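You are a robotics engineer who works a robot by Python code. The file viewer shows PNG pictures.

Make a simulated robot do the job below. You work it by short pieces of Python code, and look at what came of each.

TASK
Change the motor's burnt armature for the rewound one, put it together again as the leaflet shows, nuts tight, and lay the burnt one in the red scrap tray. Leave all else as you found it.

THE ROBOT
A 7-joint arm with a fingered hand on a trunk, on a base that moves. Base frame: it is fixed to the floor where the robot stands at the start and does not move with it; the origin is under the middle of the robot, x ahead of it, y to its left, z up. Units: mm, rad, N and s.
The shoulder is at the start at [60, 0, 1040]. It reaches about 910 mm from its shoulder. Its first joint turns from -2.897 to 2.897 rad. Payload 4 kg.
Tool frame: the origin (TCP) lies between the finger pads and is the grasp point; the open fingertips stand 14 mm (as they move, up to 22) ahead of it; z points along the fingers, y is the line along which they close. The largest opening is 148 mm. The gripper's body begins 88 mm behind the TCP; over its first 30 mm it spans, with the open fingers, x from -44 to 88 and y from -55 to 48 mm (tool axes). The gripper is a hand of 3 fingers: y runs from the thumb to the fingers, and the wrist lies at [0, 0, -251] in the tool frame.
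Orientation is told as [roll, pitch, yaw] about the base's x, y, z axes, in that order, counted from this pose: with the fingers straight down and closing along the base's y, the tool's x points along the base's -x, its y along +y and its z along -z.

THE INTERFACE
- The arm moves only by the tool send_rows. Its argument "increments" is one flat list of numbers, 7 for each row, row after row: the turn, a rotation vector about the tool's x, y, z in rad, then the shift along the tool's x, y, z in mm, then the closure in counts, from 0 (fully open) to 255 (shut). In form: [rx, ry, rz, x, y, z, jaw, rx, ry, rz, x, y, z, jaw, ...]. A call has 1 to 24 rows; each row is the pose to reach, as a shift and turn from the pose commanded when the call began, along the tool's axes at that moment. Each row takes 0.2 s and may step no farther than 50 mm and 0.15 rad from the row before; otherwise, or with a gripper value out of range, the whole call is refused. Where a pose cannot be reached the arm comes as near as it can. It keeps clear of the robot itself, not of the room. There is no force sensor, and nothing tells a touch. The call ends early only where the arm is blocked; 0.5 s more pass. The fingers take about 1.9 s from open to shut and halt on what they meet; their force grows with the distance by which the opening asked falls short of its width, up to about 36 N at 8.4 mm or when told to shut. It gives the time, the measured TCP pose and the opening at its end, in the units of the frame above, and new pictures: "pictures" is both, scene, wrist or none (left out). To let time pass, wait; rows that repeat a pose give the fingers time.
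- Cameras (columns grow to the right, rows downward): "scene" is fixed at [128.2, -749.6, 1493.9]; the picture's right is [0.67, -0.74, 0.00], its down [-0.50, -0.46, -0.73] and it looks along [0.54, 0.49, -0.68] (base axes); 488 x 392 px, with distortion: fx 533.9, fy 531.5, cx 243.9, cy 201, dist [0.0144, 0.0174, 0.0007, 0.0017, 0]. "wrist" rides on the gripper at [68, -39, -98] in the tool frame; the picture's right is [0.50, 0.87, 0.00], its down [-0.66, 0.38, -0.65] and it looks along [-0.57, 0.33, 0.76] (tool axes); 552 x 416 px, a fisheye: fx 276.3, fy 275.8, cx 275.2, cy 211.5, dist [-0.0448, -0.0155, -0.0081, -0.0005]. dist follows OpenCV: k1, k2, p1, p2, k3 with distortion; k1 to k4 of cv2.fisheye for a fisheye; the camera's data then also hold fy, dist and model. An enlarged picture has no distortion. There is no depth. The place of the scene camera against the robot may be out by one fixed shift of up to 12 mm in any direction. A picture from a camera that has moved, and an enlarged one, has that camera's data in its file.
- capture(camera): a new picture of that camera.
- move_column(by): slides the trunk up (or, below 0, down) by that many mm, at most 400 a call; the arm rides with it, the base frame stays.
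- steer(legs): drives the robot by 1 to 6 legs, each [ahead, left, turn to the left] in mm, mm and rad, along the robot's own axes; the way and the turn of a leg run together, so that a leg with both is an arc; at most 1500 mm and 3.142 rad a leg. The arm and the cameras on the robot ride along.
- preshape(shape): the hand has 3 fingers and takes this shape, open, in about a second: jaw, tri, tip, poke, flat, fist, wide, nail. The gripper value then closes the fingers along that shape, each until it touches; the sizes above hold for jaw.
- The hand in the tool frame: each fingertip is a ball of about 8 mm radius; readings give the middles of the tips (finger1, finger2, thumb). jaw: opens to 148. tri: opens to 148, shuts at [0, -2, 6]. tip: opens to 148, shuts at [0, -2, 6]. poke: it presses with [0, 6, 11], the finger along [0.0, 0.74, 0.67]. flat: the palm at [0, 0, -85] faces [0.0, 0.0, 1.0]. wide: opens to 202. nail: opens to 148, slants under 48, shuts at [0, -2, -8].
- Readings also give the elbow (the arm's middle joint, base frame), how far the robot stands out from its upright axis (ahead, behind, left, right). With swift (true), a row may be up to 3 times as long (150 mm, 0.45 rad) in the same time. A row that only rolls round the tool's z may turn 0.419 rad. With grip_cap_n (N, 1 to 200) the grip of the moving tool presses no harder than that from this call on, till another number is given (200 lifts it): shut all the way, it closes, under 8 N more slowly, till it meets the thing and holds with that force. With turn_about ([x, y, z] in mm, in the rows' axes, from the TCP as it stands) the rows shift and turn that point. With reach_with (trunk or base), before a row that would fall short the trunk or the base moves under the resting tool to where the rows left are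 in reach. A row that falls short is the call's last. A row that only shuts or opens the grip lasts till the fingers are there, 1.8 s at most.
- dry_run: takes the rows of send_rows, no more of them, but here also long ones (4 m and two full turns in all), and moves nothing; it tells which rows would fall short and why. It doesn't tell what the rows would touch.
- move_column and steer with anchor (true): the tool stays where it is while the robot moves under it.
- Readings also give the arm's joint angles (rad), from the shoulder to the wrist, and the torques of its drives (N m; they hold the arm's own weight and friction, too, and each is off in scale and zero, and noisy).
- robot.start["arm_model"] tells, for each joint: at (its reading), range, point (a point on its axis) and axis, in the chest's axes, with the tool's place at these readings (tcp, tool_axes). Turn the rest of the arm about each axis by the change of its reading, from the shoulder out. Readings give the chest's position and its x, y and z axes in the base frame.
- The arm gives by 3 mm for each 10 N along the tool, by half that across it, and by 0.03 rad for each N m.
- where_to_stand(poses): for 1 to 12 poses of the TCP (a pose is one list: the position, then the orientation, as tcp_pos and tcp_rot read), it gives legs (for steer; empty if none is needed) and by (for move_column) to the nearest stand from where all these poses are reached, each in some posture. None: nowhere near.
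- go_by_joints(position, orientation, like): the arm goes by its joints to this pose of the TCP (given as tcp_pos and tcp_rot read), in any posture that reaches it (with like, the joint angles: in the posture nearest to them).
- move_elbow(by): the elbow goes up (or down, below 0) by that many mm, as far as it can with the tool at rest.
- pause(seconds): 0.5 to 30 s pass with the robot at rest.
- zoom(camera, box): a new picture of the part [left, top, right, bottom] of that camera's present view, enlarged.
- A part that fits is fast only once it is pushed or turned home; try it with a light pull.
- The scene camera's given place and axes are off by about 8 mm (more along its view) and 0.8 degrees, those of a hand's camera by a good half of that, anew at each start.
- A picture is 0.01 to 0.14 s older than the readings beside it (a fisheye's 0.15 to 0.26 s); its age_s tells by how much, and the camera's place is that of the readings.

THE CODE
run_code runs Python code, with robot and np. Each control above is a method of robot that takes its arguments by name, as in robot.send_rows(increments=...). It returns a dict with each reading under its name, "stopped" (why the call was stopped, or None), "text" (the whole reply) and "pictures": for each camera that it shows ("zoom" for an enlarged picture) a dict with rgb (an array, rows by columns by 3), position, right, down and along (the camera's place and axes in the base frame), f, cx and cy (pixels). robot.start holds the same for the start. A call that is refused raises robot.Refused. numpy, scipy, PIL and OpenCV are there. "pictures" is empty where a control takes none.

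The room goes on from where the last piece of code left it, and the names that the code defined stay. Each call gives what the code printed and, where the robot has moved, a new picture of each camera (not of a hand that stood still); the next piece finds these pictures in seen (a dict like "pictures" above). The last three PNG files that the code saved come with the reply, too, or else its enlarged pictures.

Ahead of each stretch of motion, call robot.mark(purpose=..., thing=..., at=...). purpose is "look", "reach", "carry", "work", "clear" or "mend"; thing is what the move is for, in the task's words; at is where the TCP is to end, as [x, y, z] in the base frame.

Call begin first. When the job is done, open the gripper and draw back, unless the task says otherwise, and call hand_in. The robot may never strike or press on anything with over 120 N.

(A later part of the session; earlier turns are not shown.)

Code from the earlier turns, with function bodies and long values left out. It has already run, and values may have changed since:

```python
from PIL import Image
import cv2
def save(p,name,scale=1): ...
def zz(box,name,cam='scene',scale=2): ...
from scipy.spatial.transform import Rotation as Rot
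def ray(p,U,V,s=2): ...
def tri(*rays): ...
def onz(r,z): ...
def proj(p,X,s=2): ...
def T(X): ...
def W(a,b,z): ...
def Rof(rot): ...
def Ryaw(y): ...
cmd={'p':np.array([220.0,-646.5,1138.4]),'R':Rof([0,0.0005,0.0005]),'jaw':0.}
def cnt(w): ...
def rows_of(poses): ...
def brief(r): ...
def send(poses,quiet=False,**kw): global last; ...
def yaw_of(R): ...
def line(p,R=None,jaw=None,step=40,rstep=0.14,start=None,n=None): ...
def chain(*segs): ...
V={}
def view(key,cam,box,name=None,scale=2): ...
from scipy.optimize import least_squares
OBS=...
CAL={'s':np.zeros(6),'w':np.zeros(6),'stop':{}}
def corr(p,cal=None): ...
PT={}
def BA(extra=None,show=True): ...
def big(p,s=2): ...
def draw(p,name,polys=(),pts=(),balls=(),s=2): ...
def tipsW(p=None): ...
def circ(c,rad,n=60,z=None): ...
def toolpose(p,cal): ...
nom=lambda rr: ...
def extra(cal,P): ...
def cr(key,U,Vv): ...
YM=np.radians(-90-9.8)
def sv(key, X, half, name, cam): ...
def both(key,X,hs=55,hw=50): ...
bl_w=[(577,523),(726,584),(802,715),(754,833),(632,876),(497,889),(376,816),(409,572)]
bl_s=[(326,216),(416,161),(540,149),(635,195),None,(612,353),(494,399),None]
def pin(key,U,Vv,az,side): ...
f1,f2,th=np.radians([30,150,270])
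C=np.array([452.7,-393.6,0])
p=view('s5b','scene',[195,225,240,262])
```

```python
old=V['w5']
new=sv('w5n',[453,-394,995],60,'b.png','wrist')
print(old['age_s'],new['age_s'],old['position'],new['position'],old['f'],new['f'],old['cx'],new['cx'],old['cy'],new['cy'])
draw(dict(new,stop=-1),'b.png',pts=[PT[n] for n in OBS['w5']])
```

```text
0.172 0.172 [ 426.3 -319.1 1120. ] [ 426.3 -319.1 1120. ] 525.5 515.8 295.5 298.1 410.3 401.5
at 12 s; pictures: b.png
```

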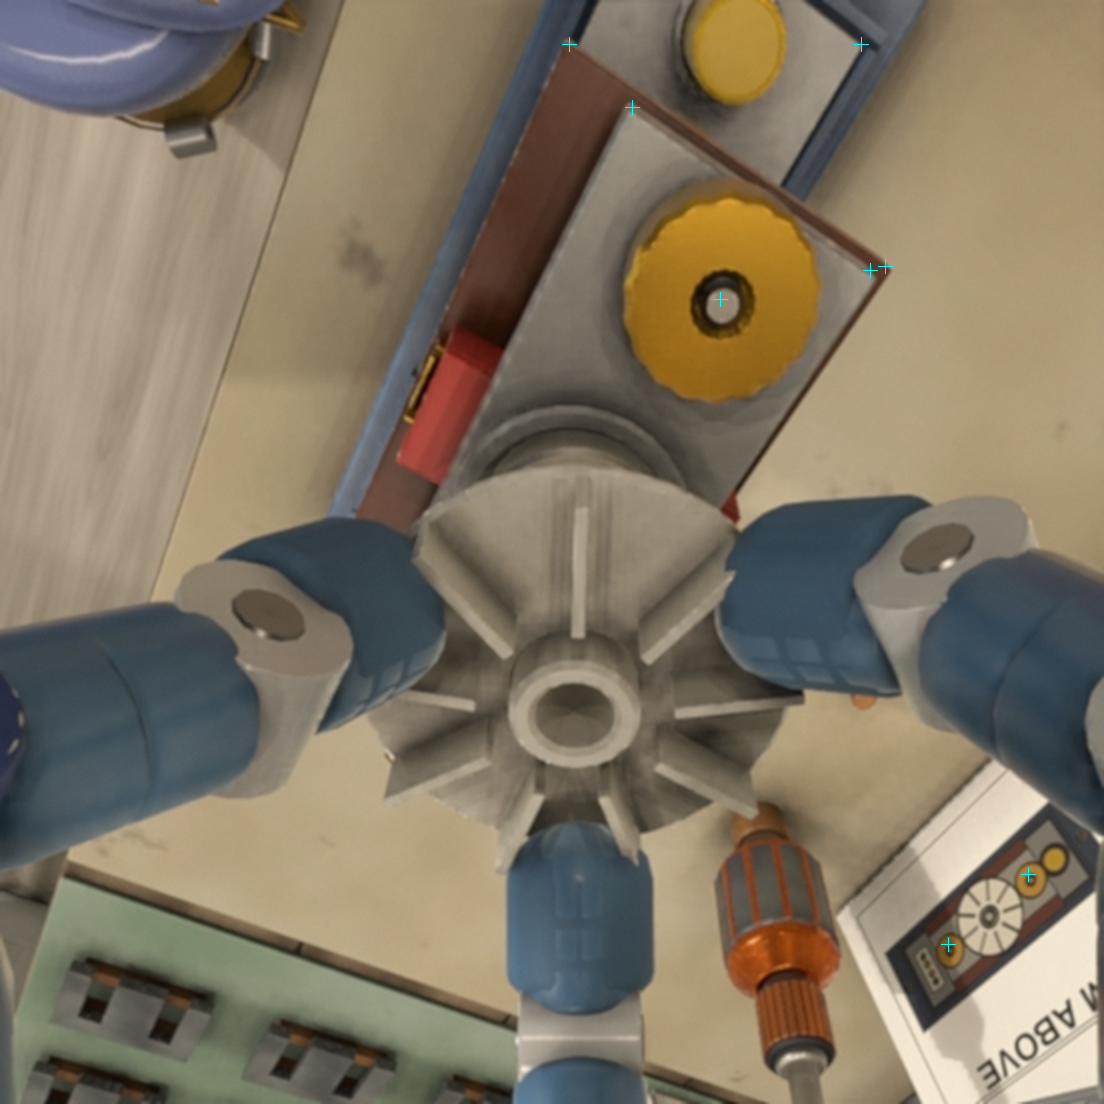

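```python
np.set_printoptions(precision=4)
for n,u in dict(studB=(722,305),plFB=(568,46),plBB=(889,268),pnA=(951,951),pnB=(1031,880)).items():
    print(n,(ray(V['w5n'],*u)[1]-ray(V['w5'],*OBS['w5'][n])[1])*1000)
for k in ['w1a','w2a','w3a','w4','w5']:
    p=V[k]; print(k,np.array([p['right'],p['down'],p['along']])@p['cmdR'])
np.set_printoptions(precision=1)
```

```text
studB [-0.1067  0.5757 -0.143 ]
plFB [ 2.1053 -0.7665  0.0723]
plBB [-0.2731  1.0146 -0.2232]
pnA [ 0.2076  0.5725 -0.3287]
pnB [-0.0127 -0.0381  0.0164]
w1a [[ 0.5018  0.865  -0.0022]
 [-0.6555  0.3785 -0.6536]
 [-0.5644  0.3294  0.7569]]
w2a [[ 0.499   0.8666 -0.    ]
 [-0.6575  0.3787 -0.6514]
 [-0.5644  0.325   0.7588]]
w3a [[ 0.5005  0.8657  0.0022]
 [-0.6563  0.3811 -0.6513]
 [-0.5647  0.3245  0.7589]]
w4 [[ 0.5033  0.8641  0.0032]
 [-0.6535  0.3831 -0.6528]
 [-0.5653  0.3265  0.7575]]
w5 [[ 0.503   0.8642  0.0002]
 [-0.6546  0.3811 -0.6528]
 [-0.5644  0.3282  0.7575]]
at 12 s; pictures: none, as the robot has not moved
```

```python
import inspect
src='''
def BA(extra=None,show=True):
    names=sorted({n for o in OBS.values() for n in o}); names=[n for n in names if len({(V[k]['cam'],V[k].get('stop') if V[k]['cam']=='wrist' else 0) for k,o in OBS.items() if n in o})>=2]
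    stops=sorted({V[k]['stop'] for k in OBS if V[k]['cam']=='wrist'})
    X0=[tri(*[ray(corr(V[k]),*o[n]) for k,o in OBS.items() if n in o])[0] for n in names]
    def unpack(x):
        cal={'s':x[:6]*[1e-3,1e-3,1e-3,1,1,1],'w':x[6:12]*[1e-3,1e-3,1e-3,1,1,1],'stop':{s:x[12+6*i:18+6*i]*[1e-3,1e-3,1e-3,1,1,1] for i,s in enumerate(stops)}}
        return cal,dict(zip(names,x[12+6*len(stops):].reshape(-1,3)))
    def res(x,det=False):
        cal,P=unpack(x); out=[];D={}
        for k,o in OBS.items():
            ns=[n for n in o if n in P]
            if not ns: continue
            e=proj(corr(V[k],cal),np.array([P[n] for n in ns]))-np.array([o[n] for n in ns]); out+=list(e.ravel()/1.5); D[k]=dict(zip(ns,np.round(np.linalg.norm(e,axis=1),1)))
        if det: return D
        out+=list(x[:3]/14)+list(x[3:6]/10)+list(x[6:9]/8)+list(x[9:12]/3.5)
        for i,s in enumerate(stops): out+=list(x[12+6*i:15+6*i]/2.2)+list(x[15+6*i:18+6*i]/0.55)
        if extra: out+=list(extra(cal,P))
        return np.array(out)
    x0=np.r_[CAL['s']*[1e3,1e3,1e3,1,1,1],CAL['w']*[1e3,1e3,1e3,1,1,1],np.zeros(6*len(stops)),np.ravel(X0)]
    s=least_squares(res,x0,loss='soft_l1',f_scale=2.5)
    cal,P=unpack(s.x); CAL['s']=cal['s'];CAL['w']=cal['w'];CAL['stop'].update(cal['stop']); PT.update(P)
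    sd=np.sqrt(np.diag(np.linalg.inv(s.jac.T@s.jac)))
    print('scene',s.x[:6],'sd',sd[:6],'\\nwrist',s.x[6:12],'sd',sd[6:12])
    for i,t in enumerate(stops): print(t,s.x[12+6*i:18+6*i])
    if show:
        for k,d in res(s.x,True).items(): print(k,{n:float(v) for n,v in d.items() if v>2.0},'mean',round(np.mean(list(d.values())),1))
'''
exec(src)
BA(extra)
for n in ['shaft','studA','studB','peg','arm','brFB','plFB']: print(n,PT[n])
print('hub',tri(cr('s5',487,272),cr('w5',569,731)),'blade',tri(cr('w5',726,584),cr('s5',416,161)),tri(cr('w5',632,876),cr('s5',612,353)))
def Rm(deg): return Ryaw(YM+np.radians(deg))
def smooth(pts,R=None,jaw=None,step=42,rstep=0.14,ease=True,jspan=(0,1),rspan=(0,1)):
    # flowing path through the corner points (corners rounded), turning and closing on the way
    P=[cmd['p']]+[np.array(x,float) for x in pts]
    Q=[P[0]]
    for i in range(1,len(P)-1):
        a,b,c=P[i-1],P[i],P[i+1]; rr=min(25,0.45*np.linalg.norm(b-a),0.45*np.linalg.norm(c-b))
        s0=b+(a-b)/np.linalg.norm(a-b)*rr; s1=b+(c-b)/np.linalg.norm(c-b)*rr
        for t in np.linspace(0,1,8): Q.append((1-t)**2*s0+2*t*(1-t)*b+t*t*s1)
    Q.append(P[-1]); Q=np.array(Q); L=np.r_[0,np.cumsum(np.linalg.norm(np.diff(Q,axis=0),axis=1))]
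    Ra=cmd['R']; R=Ra if R is None else R; j0=cmd['jaw']; jaw=j0 if jaw is None else jaw
    if np.isscalar(R): rv=np.array([0,0,-R])
    else: rv=Rot.from_matrix(Ra.T@R).as_rotvec()
    n=max(2,int(np.ceil(L[-1]/step*(1.15 if ease else 1))))
    while True:
        t=np.arange(n+1)/n
        if ease:
            v=np.minimum(1,np.minimum((np.arange(n)+1)/2.0,(n-np.arange(n))/3.0)); s=np.r_[0,np.cumsum(v)]/v.sum()
        else: s=t
        fr=np.clip((t-rspan[0])/(rspan[1]-rspan[0]),0,1); fj=np.clip((t-jspan[0])/(jspan[1]-jspan[0]),0,1)
        if np.diff(s).max()*L[-1]<=step+3 and np.diff(fr).max()*np.linalg.norm(rv)<=rstep: break
        n+=1
    return [(np.array([np.interp(s[k]*L[-1],L,Q[:,i]) for i in range(3)]),Ra@Rot.from_rotvec(rv*fr[k]).as_matrix(),j0+(jaw-j0)*fj[k]) for k in range(1,n+1)]
FANP=W(140,-232,849)
robot.mark(purpose='carry',thing='fan',at=list(FANP))
path=smooth([W(95,-200,1025),W(140,-232,960),W(140,-232,853)],Rm(60),rspan=(0,0.65))
print(len(path),robot.dry_run(increments=rows_of(path))['text'])
r=send(path)
both('6',W(140,-232,845),60,60)
```

```text
scene [ 6.5  7.7 -7.6 -6.4  5.3 -5.4] sd [1.8 1.8 2.4 1.3 1.4 1.7] 
wrist [ 2.7  1.1  7.  -4.   5.8 -0.7] sd [1.5 1.8 2.4 0.6 0.5 1.3]
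0.0 [ 0.8 -0.  -1.7 -0.3 -0.6  0.3]
4.4 [-1.3 -0.2  0.8 -0.1  0.3 -0.3]
6.8 [ 0.7  0.3 -2.1 -0.8  0.5  1.1]
8.3 [ 1.6  1.3  4.5  0.7 -0.1 -0. ]
10.9 [-1.  -3.1  0.4 -0.  -0.1  0.3]
12.1 [-0.5  1.2 -0.5  0.5 -0.1 -2.5]
pm {'rivB': 2.1} mean 1.1
pb {'gFA': 2.2} mean 0.9
s1 {'arm': 3.4} mean 1.3
w1a {'brFA': 2.2, 'gFA': 2.8} mean 1.1
w1b {'arm': 2.1} mean 0.9
w2a {'brFB': 4.1} mean 1.3
w2b {} mean 0.7
w3a {'rivB': 2.9, 'shaft': 4.5, 'brFB': 3.3} mean 1.4
pw {'shaft': 4.6, 'gFA': 4.4} mean 1.6
w4 {'shaft': 4.0} mean 1.4
w5 {'studB': 2.7, 'brFB': 3.7} mean 1.5
shaft [ 452.6 -393.8  995.8]
studA [ 445.4 -434.1  976.3]
studB [ 459.1 -353.8  976.8]
peg [ 579.5 -476.2  839.9]
arm [ 575.3 -544.   980.6]
brFB [ 441.7 -339.8  962.3]
plFB [ 432.  -338.4  936.8]
hub (array([ 454.2, -392.5, 1018.8]), array([0.6, 0.6])) blade (array([ 463.2, -368.5, 1020.4]), array([0.8, 0.8])) (array([ 465.5, -413.3, 1012.7]), array([5.5, 5.5]))
12 every row is in reach
fingertips at the last pose, as now bent (base frame): [[542.0, -620.0, 847.0], [579.0, -651.0, 848.0], [535.0, -667.0, 848.0]]
t 15.0 stop None tcp [551.3, -645.0, 852.3] rot [-0.004, 0.001, -0.698] w 41.2 
 tips [[23.9, 11.9, 6.2], [-23.9, 12.9, 5.0], [-0.1, -26.1, 5.4]] 
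 q [-2.068, -1.206, -2.292, 1.258, -0.929, 1.077, -0.993] tau [0.04, 26.82, 3.69, -2.4, -0.16, -0.05, 0.11] elbow [263.2, -579.2, 1239.0] 
 cmd [ 551.2 -646.4  853. ] err [ 0.1  1.4 -0.7]
at 15 s; pictures: scene, wrist, a.png, b.png
```

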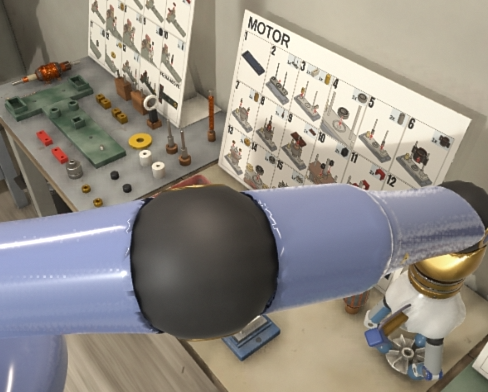

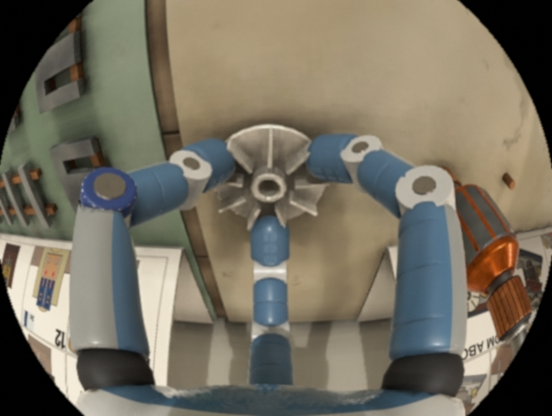

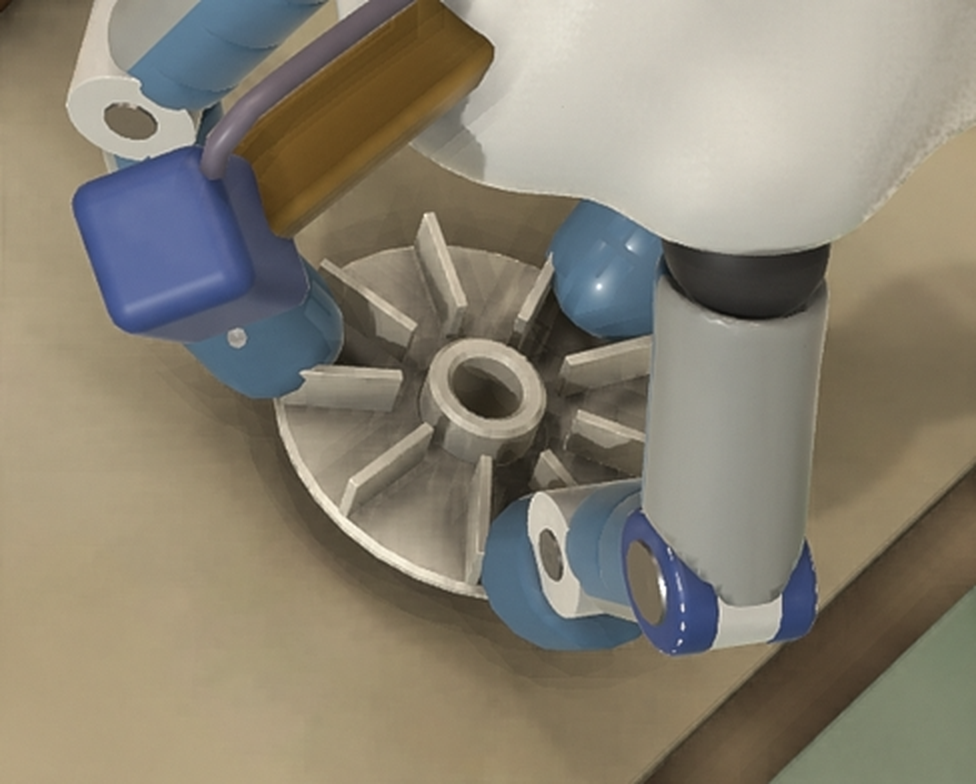

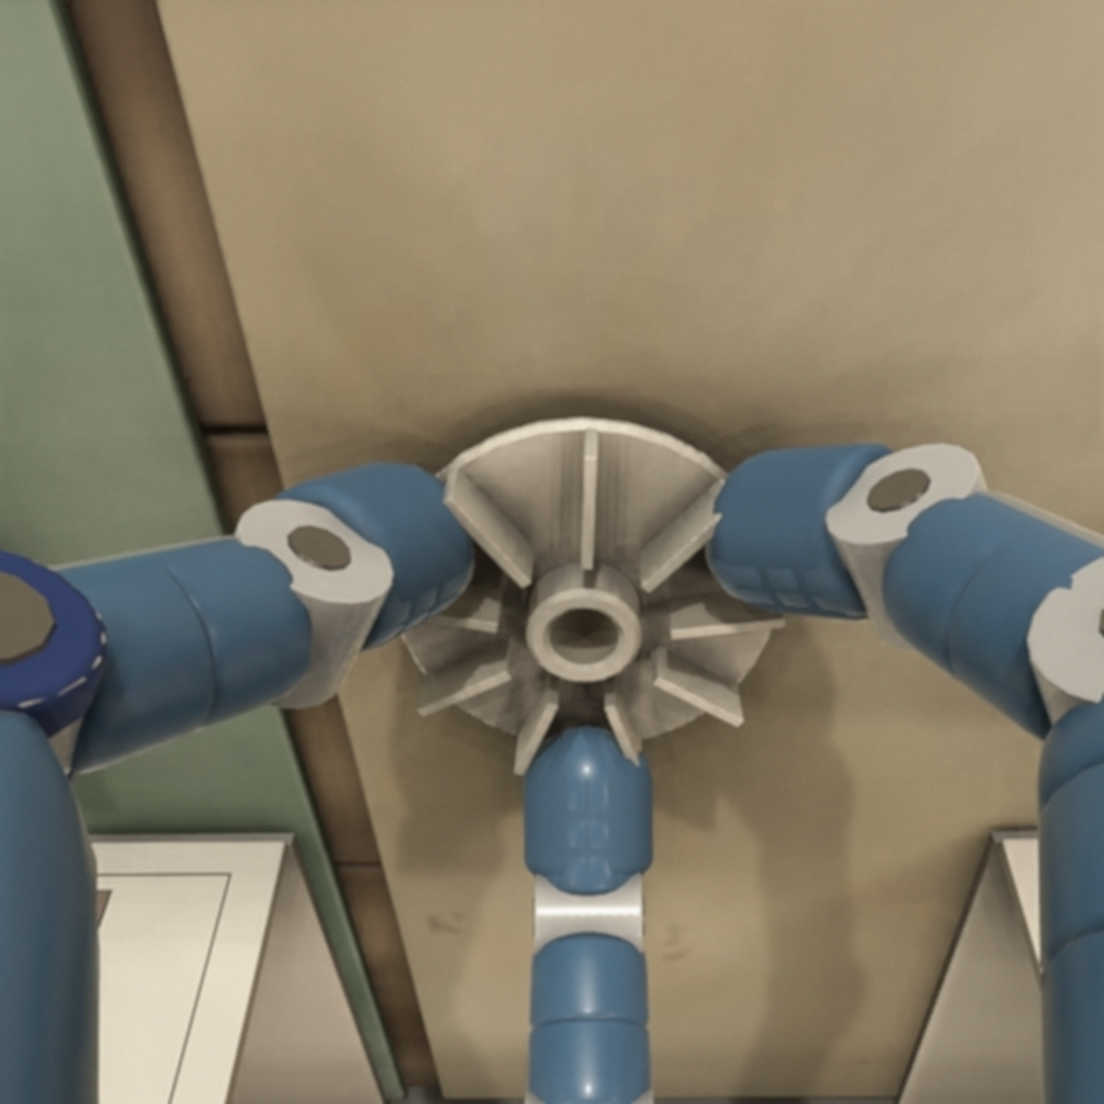

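```python
TCPOFF=None
def camT(key):
    # the wrist view in the tool frame (no pose noise: the camera is fixed to the tool)
    p=V[key]; q=dict(p); A=np.array([p['right'],p['down'],p['along']]).T
    A0=np.array([[0.5,0.866,0.0],[-0.6557,0.3786,-0.6533],[-0.5658,0.3266,0.7571]]).T
    dR=Rot.from_rotvec(CAL['w'][:3]).as_matrix(); A1=dR@A0
    q['right'],q['down'],q['along']=A1.T; q['position']=np.array([68.3,-39.4,-97.8])+CAL['w'][3:]
    return q
def fit_ring(q,uv,rad,X0,free_r=False):
    def f(x):
        o=[onz(ray(q,*u),x[2])[:2]-x[:2] for u in uv]
        return np.linalg.norm(o,axis=1)-rad
    s=least_squares(f,X0); return s.x,np.round(s.fun,2)
print(fit_ring(camT('w5'),bl_w,27.45,[0,0,0]))
print(fit_ring(camT('w4'),[(596,383),(781,470),(835,620),(768,747),(626,814),(465,803),(337,714),(300,570),(395,430)],27.45,[0,0,0]))
print(fit_ring(camT('w6'),[(591,432),(719,513),(785,623),(741,723),(638,763),(518,772),(420,712),(448,492)],27.45,[0,0,0]))
print(tri(cr('s6',486,388),cr('w6',583,634)))
```

```text
(array([-2.4,  0.7,  4.8]), array([-0.2, -0.7,  0.7,  1.4, -2.4,  0.5,  0.6, -0.1]))
(array([-1.9,  0.8, -0.8]), array([ 0.2,  0.1, -0.1, -0.1,  0. ,  0.2, -0. , -0.2, -0. ]))
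(array([-0.5, -1.1,  1.8]), array([ 1.7, -1.8,  0.5,  1.1, -1.7,  0.6,  0.1, -0.9]))
(array([ 551. , -645.1,  850.6]), array([0.5, 0.5]))
at 15 s; pictures: none, as the robot has not moved
```

```python
def dwell(path,n=1): return path+[path[-1]]*n
def rebox(key,new,name=None):
    return view(new,V[key]['cam'],V[key]['box'],name)
_view=view
def view(key,cam,box,name=None,scale=2):
    p=_view(key,cam,box,name,scale); p['box']=box; return p
view('w6r','wrist',[200,110,340,250])
r=send(dwell(line(W(140,-232,848.5),n=1)))
view('w7r','wrist',[200,110,340,250])
def pair(k1,k2,name):
    a,b=big(V[k1]),big(V[k2]); im=Image.new('RGB',(a.width*2,a.height)); im.paste(a,(0,0)); im.paste(b,(a.width,0)); im.resize((im.width*3//4,im.height*3//4),Image.LANCZOS).save(name)
pair('w6r','w7r','b.png')
sv('s7',W(140,-232,845),50,'a.png','scene')
```

```text
t 15.7 stop None tcp [550.0, -646.5, 847.4] rot [-0.004, 0.002, -0.696] w 41.2 
 tips [[23.9, 11.9, 6.2], [-23.9, 12.9, 5.0], [-0.1, -26.1, 5.4]] 
 q [-2.07, -1.215, -2.293, 1.253, -0.932, 1.073, -0.995] tau [0.35, 26.85, 3.55, -2.46, -0.13, -0.03, 0.11] elbow [264.9, -579.1, 1235.7] 
 cmd [ 551.2 -646.4  848.5] err [-1.2 -0.1 -1.1]
at 16 s; pictures: scene, wrist, b.png, a.png
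```

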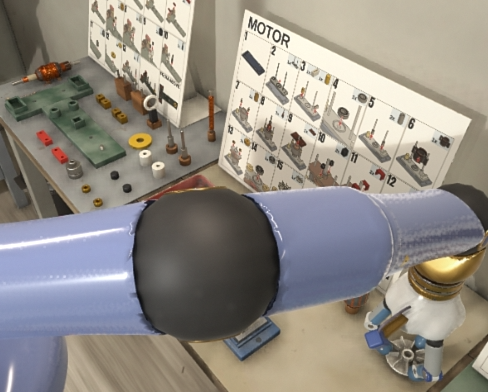

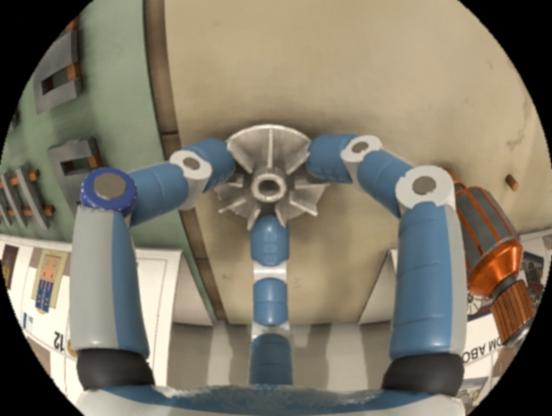

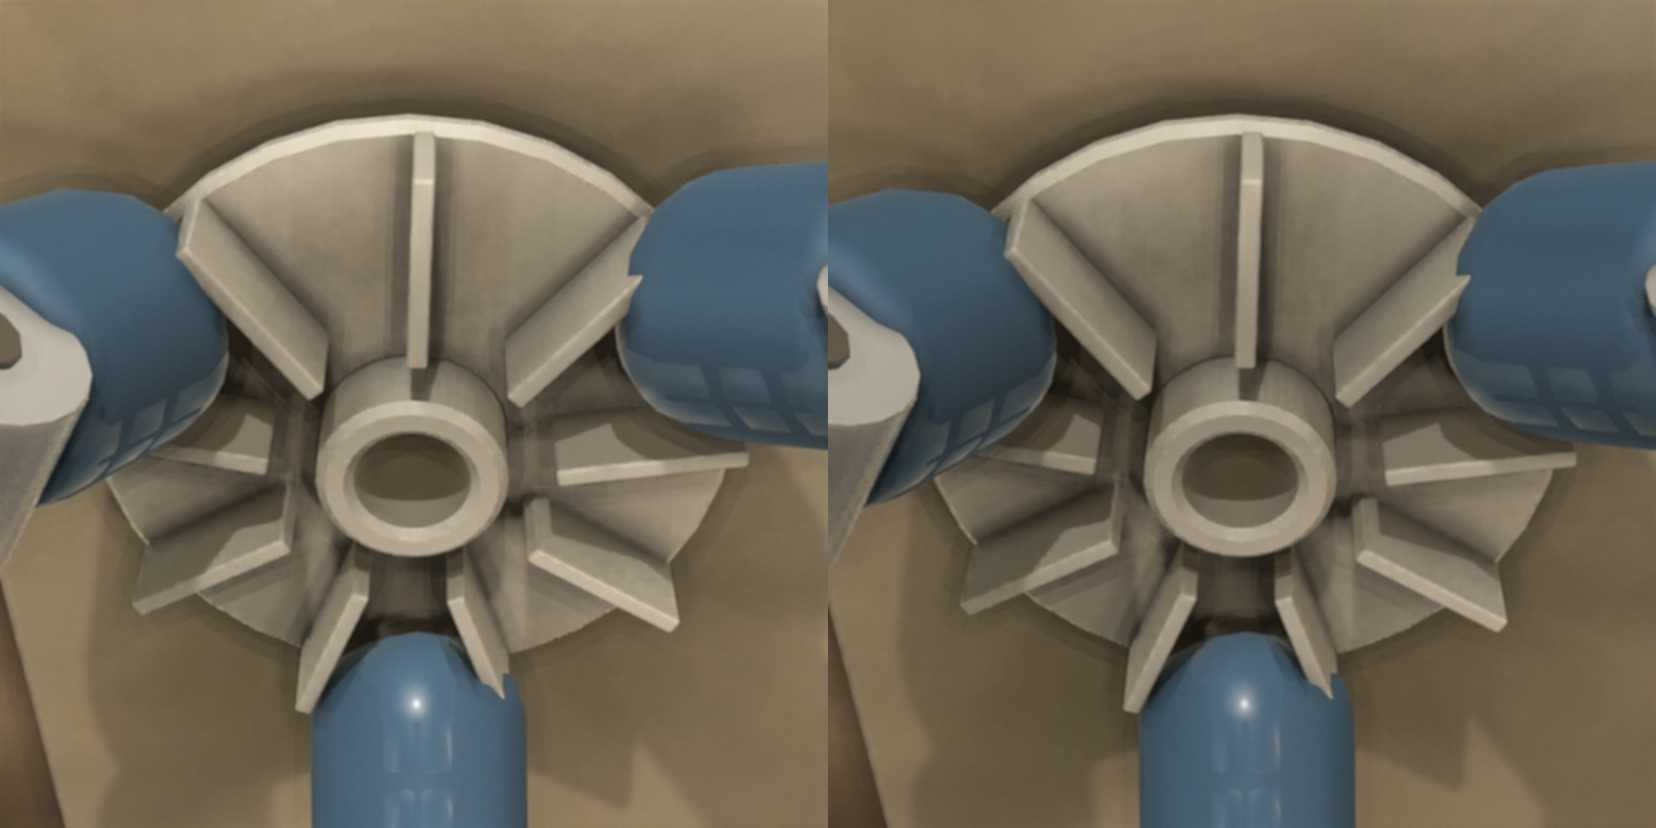

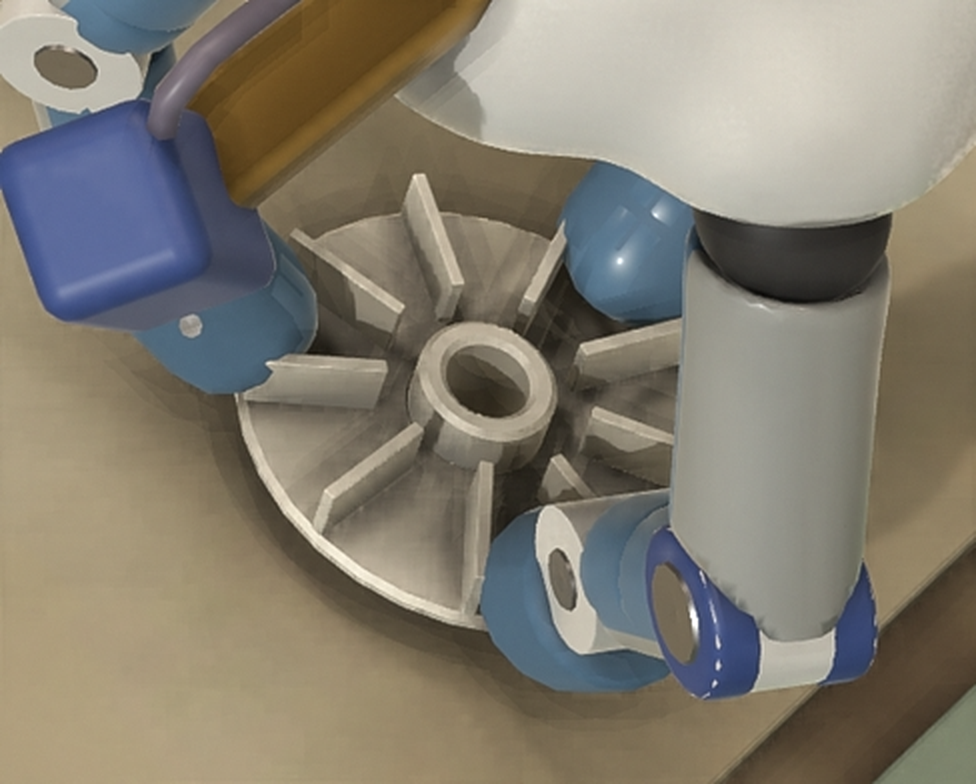

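```python
def shift(k1,k2,roi):
    a=cv2.cvtColor(V[k1]['rgb'],cv2.COLOR_RGB2GRAY).astype(np.float32); b=cv2.cvtColor(V[k2]['rgb'],cv2.COLOR_RGB2GRAY).astype(np.float32)
    l,t,r_,b_=[int(x/2) for x in roi]
    tm=a[t:b_,l:r_]; m=25; L,T_=max(0,l-m),max(0,t-m); res=cv2.matchTemplate(b[T_:b_+m,L:r_+m],tm,cv2.TM_CCOEFF_NORMED)
    _,mx,_,(x,y)=cv2.minMaxLoc(res); dx=dy=0
    if 0<x<res.shape[1]-1: dx=0.5*(res[y,x-1]-res[y,x+1])/(res[y,x-1]-2*res[y,x]+res[y,x+1])
    if 0<y<res.shape[0]-1: dy=0.5*(res[y-1,x]-res[y+1,x])/(res[y-1,x]-2*res[y,x]+res[y+1,x])
    return round(float(2*(x+dx+L-l)),2),round(float(2*(y+dy+T_-t)),2),round(mx,3)
hub=[410,500,690,760]
print(shift('w6r','w7r',hub))
r=send(dwell(line(W(140,-232,847.0),n=1)))
view('w8r','wrist',[200,110,340,250],'b.png')
print(shift('w7r','w8r',hub),shift('w7r','w8r',[450,130,650,260]))
rebox('s7','s8'); print(shift('s7','s8',[400,310,570,480]),shift('s7','s8',[20,120,250,320]))
```

```text
(-0.02, -0.01, 0.999)
t 16.2 stop None tcp [551.4, -645.1, 847.2] rot [-0.001, 0.001, -0.699] w 41.2 
 tips [[23.9, 11.9, 6.2], [-23.9, 12.9, 5.0], [-0.1, -26.1, 5.4]] 
 q [-2.072, -1.216, -2.295, 1.251, -0.934, 1.072, -0.995] tau [-0.09, 26.78, 3.33, -2.89, -0.1, 0.06, 0.06] elbow [261.5, -580.3, 1235.3] 
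 cmd [ 551.2 -646.4  847. ] err [0.2 1.3 0.2]
(0.01, -0.02, 1.0) (-0.04, 0.03, 1.0)
(0.0, 6.13, 0.992) (0.54, 7.59, 0.993)
at 16 s; pictures: scene, wrist, b.png
```

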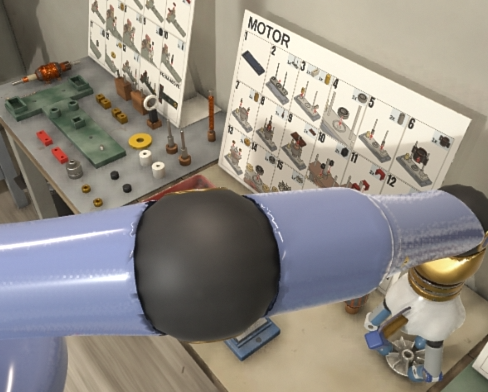

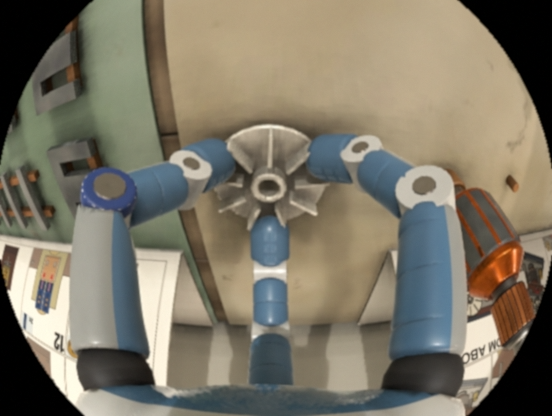

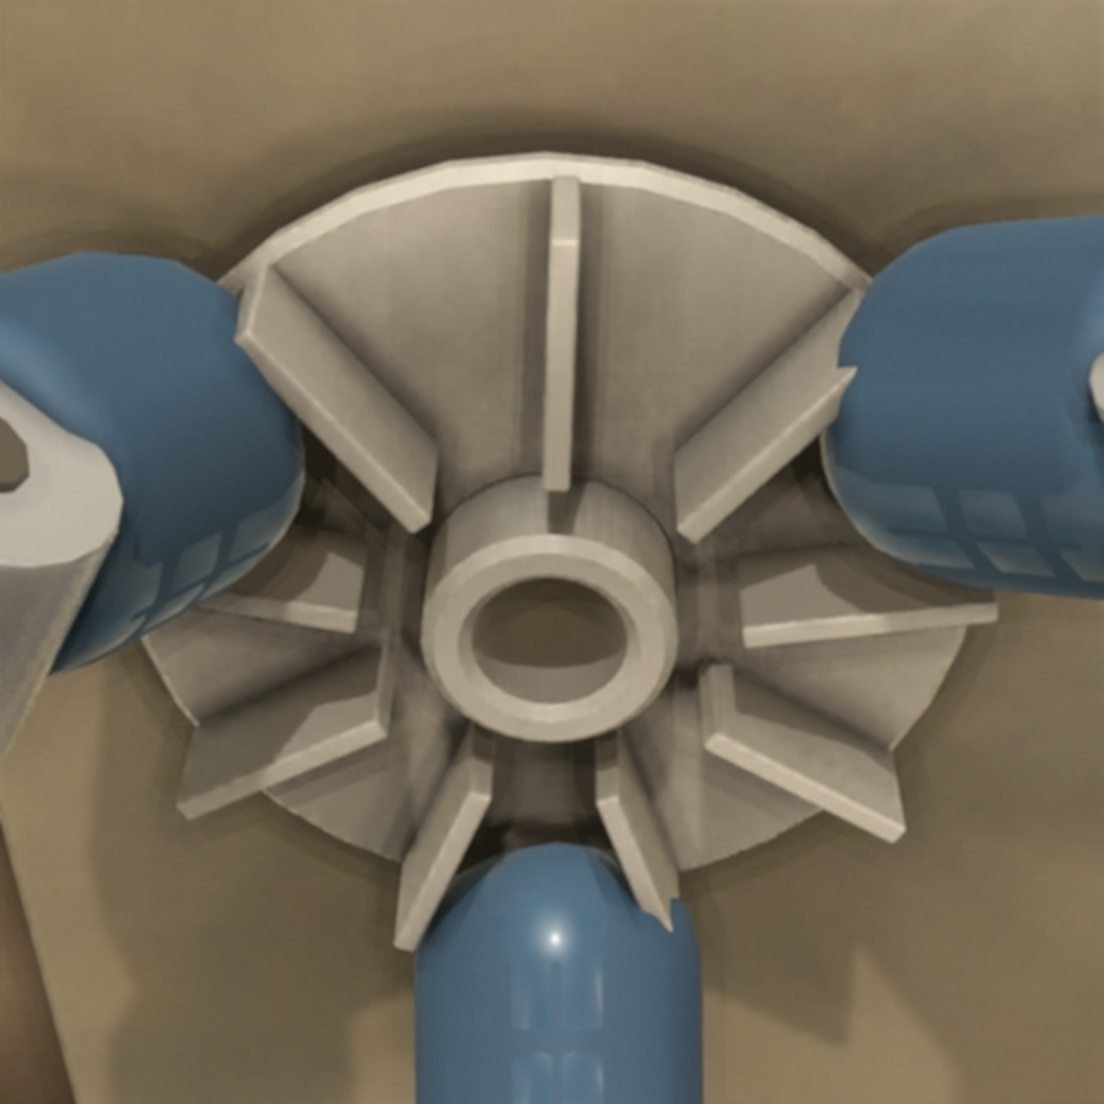

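```python
bw=[(566,243),(853,372),(996,612),(899,835),(672,925),(406,948),(183,810),(243,338)]
print(fit_ring(camT('w8r'),bw,27.45,[0,0,0]))
print('hub',tri(cr('s8',486,388),cr('w8r',550,640)))
print('seam',tri(cr('pr',893,588),cr('w6',333,863)),tri(cr('pr',720,755),cr('w6',265,430)),tri(cr('pr',741,773),cr('w6',203,430)))
print('leaflet',tri(cr('s1',869,597),cr('w6',997,833)))
sv('s8b',W(140,-232,840),36,'a.png','scene')
view('w8b','wrist',[245,160,295,210],'b.png')
```

```text
(array([-2.6,  0.4,  3.9]), array([ 0. , -0.8,  0.9,  1. , -2.1,  0.6,  0.3, -0.2]))
hub (array([ 552.3, -645.7,  844.7]), array([0.5, 0.5]))
seam (array([ 606.5, -704.6,  839.5]), array([2.1, 2.1])) (array([ 525.2, -687.8,  823.9]), array([0.8, 0.8])) (array([ 523.1, -696. ,  825.4]), array([0.7, 0.7]))
leaflet (array([ 626.3, -576.9,  831.8]), array([0.5, 0.5]))
at 16 s; pictures: a.png, b.png
```

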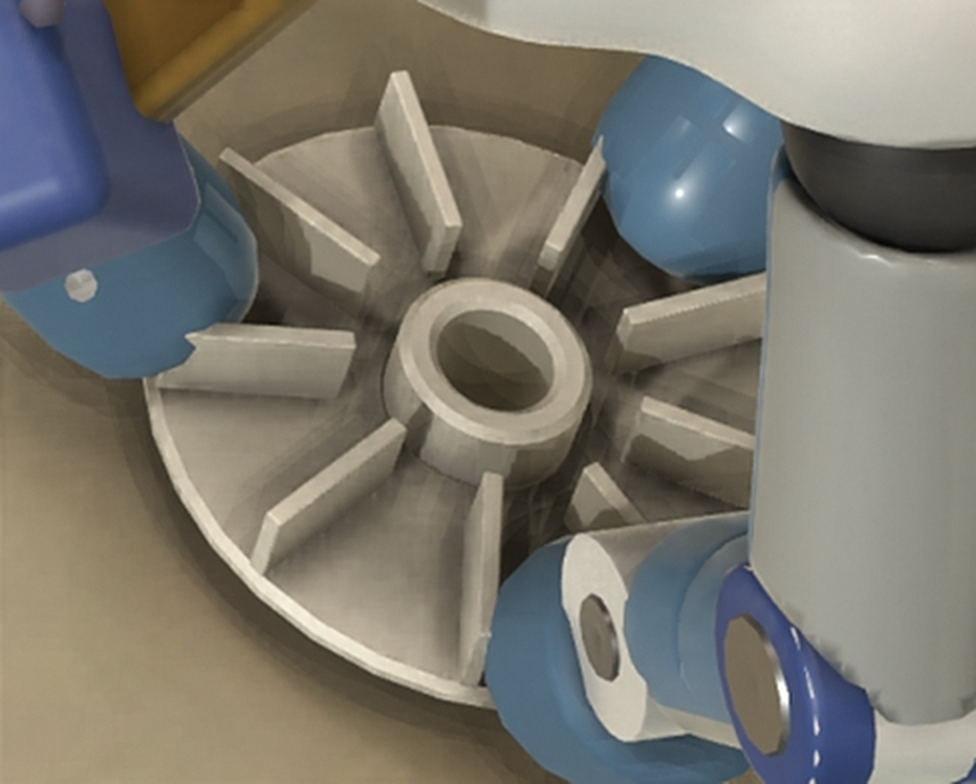

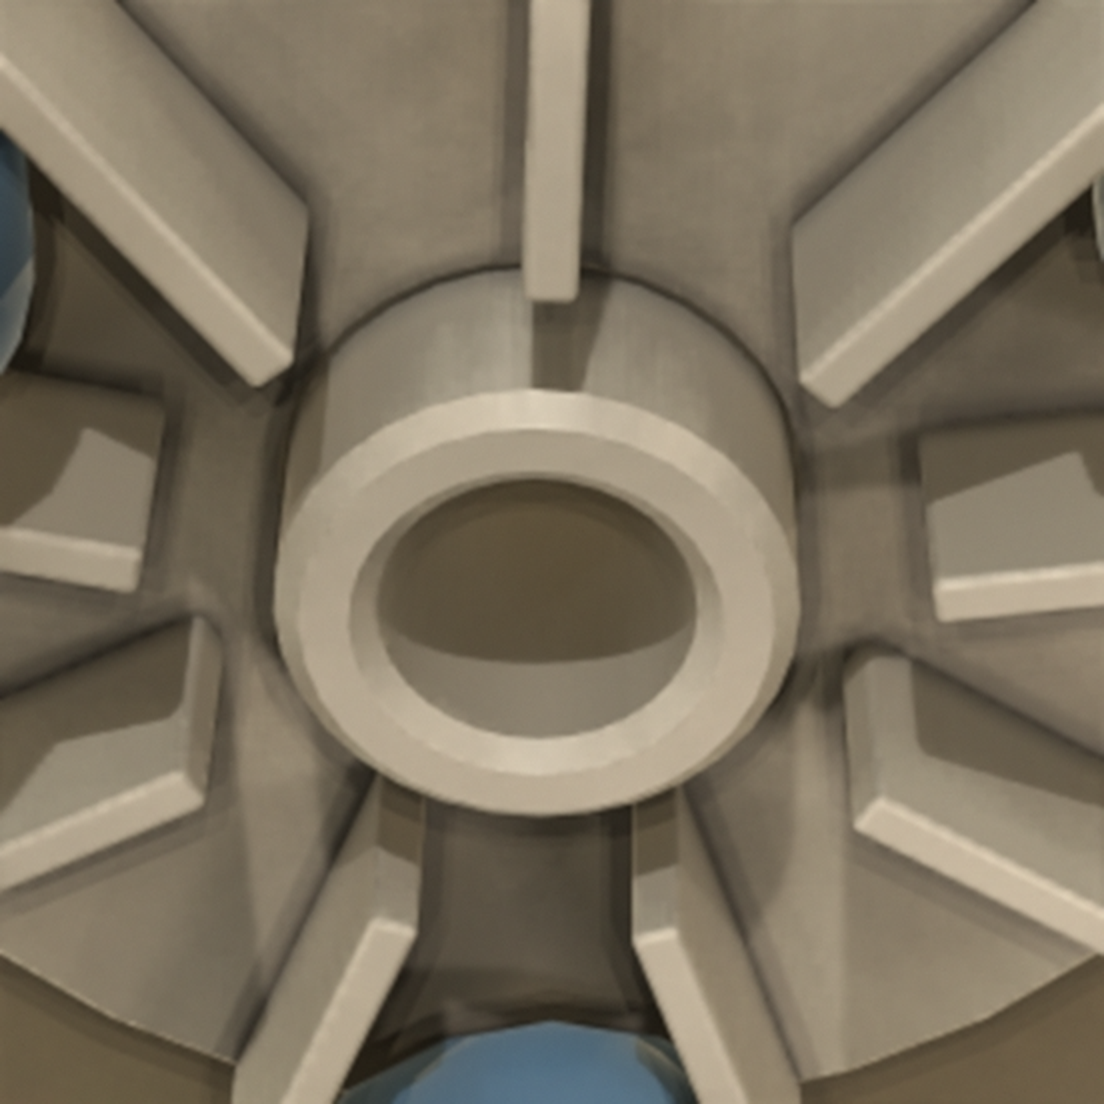

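```python
for z in [845.2,843.6]:
    r=send(dwell(line(W(140,-232,z),n=1)))
    view('w9r','wrist',[200,110,340,250],'b.png')
    s_=shift('w8r','w9r',hub); rebox('s8b','s9b','a.png')
    print(z,s_,shift('w8r','w9r',[450,130,650,260]),shift('s8b','s9b',[390,270,600,490]),shift('s8b','s9b',[0,60,230,260]))
    if abs(s_[0])+abs(s_[1])>0.5: break
```

```text
t 16.7 stop None tcp [551.5, -645.2, 847.1] rot [-0.001, -0.001, -0.699] w 41.2 
 tips [[23.9, 11.9, 6.2], [-23.9, 12.9, 5.0], [-0.1, -26.1, 5.4]] 
 q [-2.072, -1.218, -2.295, 1.251, -0.934, 1.07, -0.993] tau [0.04, 24.87, 2.96, -2.22, -0.12, 0.01, 0.05] elbow [263.8, -581.9, 1235.3] 
 cmd [ 551.2 -646.4  845.2] err [0.3 1.2 1.9]
845.2 (-0.02, 0.29, 0.999) (-0.64, -0.31, 0.998) (0.41, -0.01, 0.998) (0.0, 0.95, 0.992)
t 17.2 stop None tcp [551.7, -645.1, 846.9] rot [0.0, -0.001, -0.699] w 41.3 
 tips [[24.0, 12.0, 4.9], [-23.9, 12.1, 5.4], [-0.3, -26.1, 5.3]] 
 q [-2.072, -1.22, -2.295, 1.25, -0.935, 1.07, -0.993] tau [0.02, 21.52, 2.39, -2.05, -0.16, -0.07, 0.02] elbow [266.5, -578.7, 1234.2] 
 cmd [ 551.2 -646.4  843.6] err [0.5 1.3 3.3]
843.6 (-0.26, 0.14, 0.998) (-1.47, -0.84, 0.994) (0.18, 0.08, 0.998) (0.0, 2.14, 0.977)
at 17 s; pictures: scene, wrist, b.png, a.png
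```

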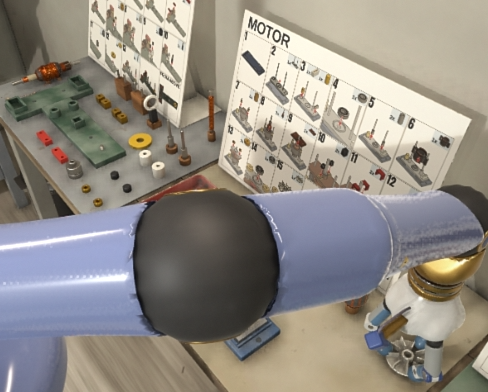

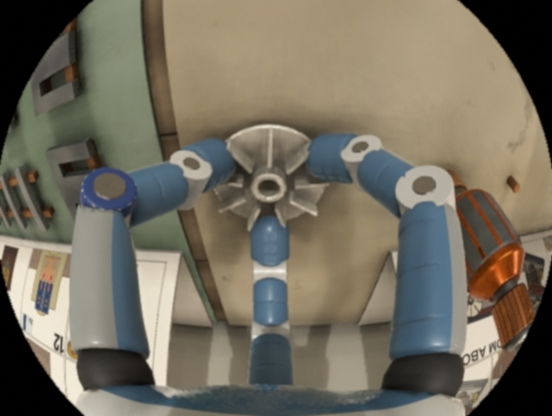

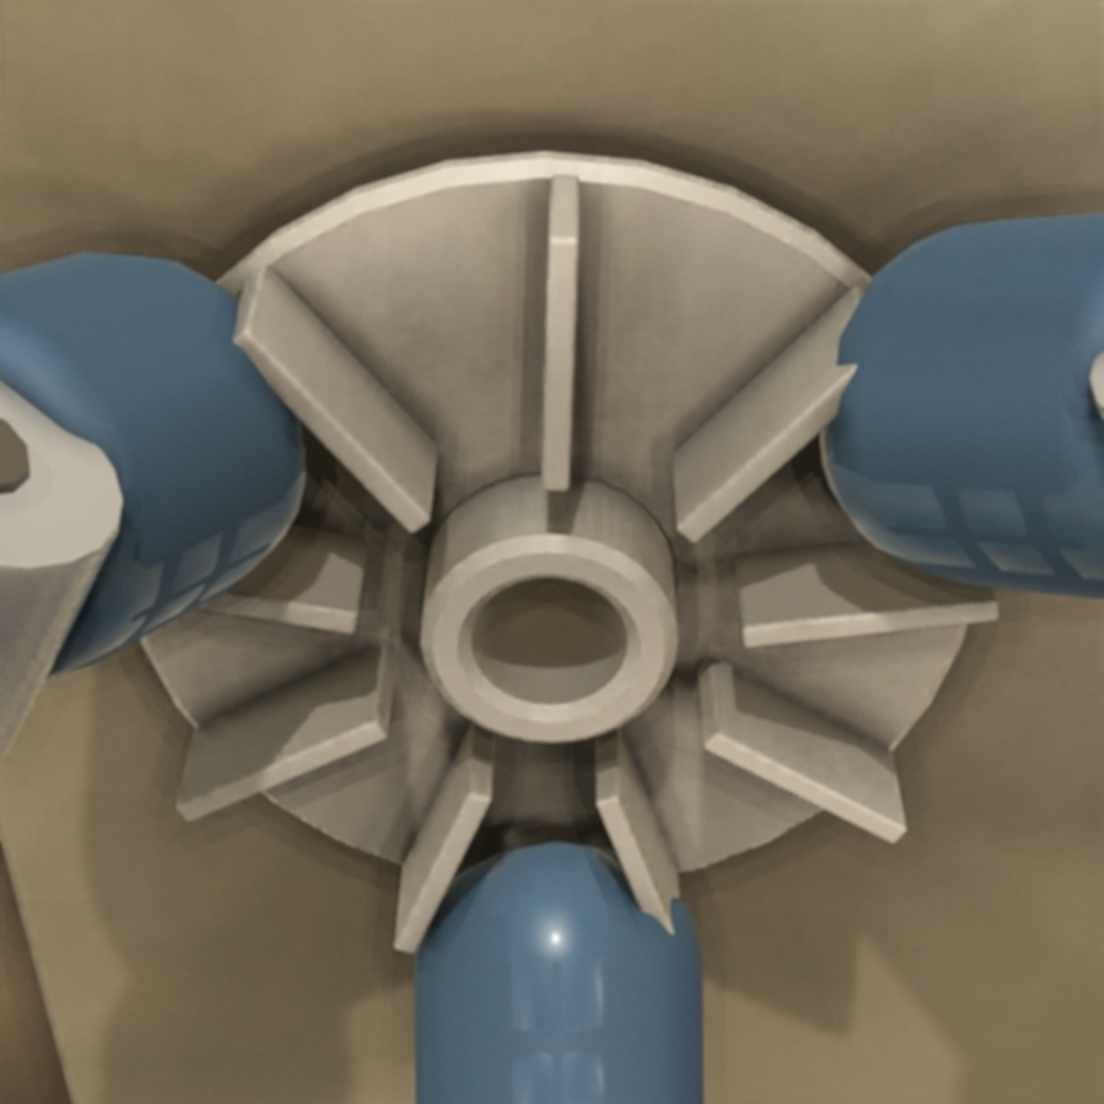

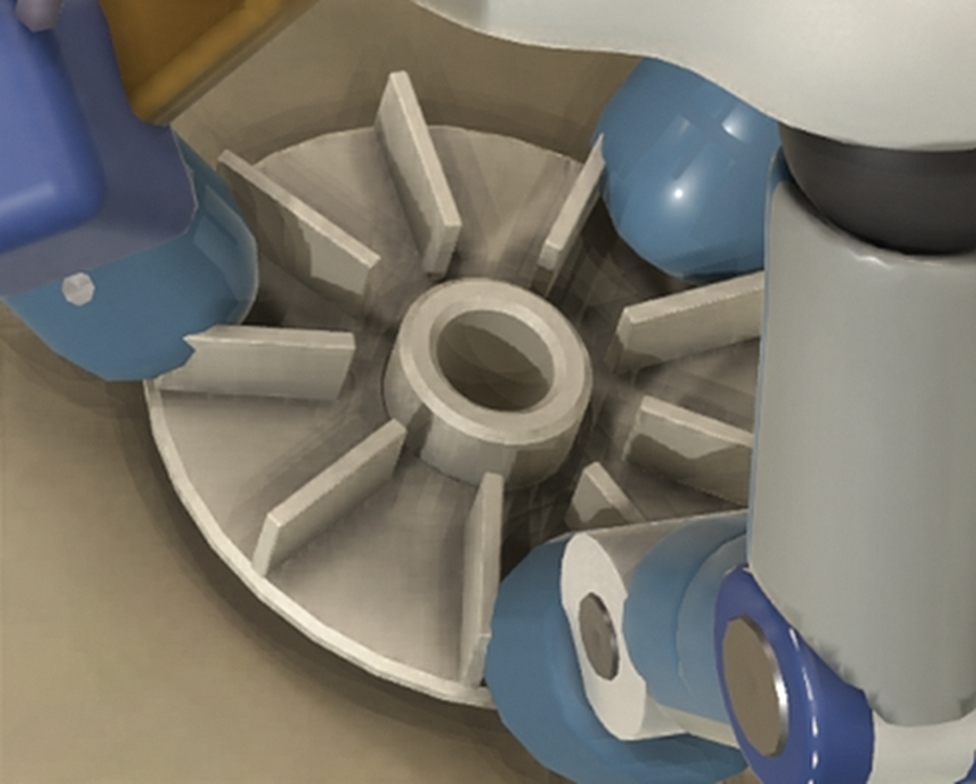

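```python
FANP=W(140,-232,847.0)
robot.mark(purpose='clear',thing='fan',at=list(W(140,-232,880)))
r=send([(FANP,cmd['R'],255),(FANP,cmd['R'],cnt(68))]+[(FANP,cmd['R'],cnt(68))],quiet=True)
brief(r)
view('w10','wrist',[200,110,340,250],'b.png'); rebox('s8b','s10','a.png')
```

```text
t 18.5 stop None tcp [550.9, -644.3, 846.0] rot [-0.001, 0.001, -0.699] w 68.7 
 tips [[36.6, 20.7, 5.8], [-36.4, 21.0, 6.2], [0.2, -42.7, 5.3]] 
 q [-2.07, -1.216, -2.295, 1.257, -0.935, 1.07, -0.991] tau [-0.43, 26.5, 3.32, -2.75, -0.08, 0.05, 0.02] elbow [263.2, -583.2, 1234.1] 
 cmd [ 551.2 -646.4  847. ] err [-0.3  2.1 -1. ]
at 19 s; pictures: scene, wrist, b.png, a.png
```

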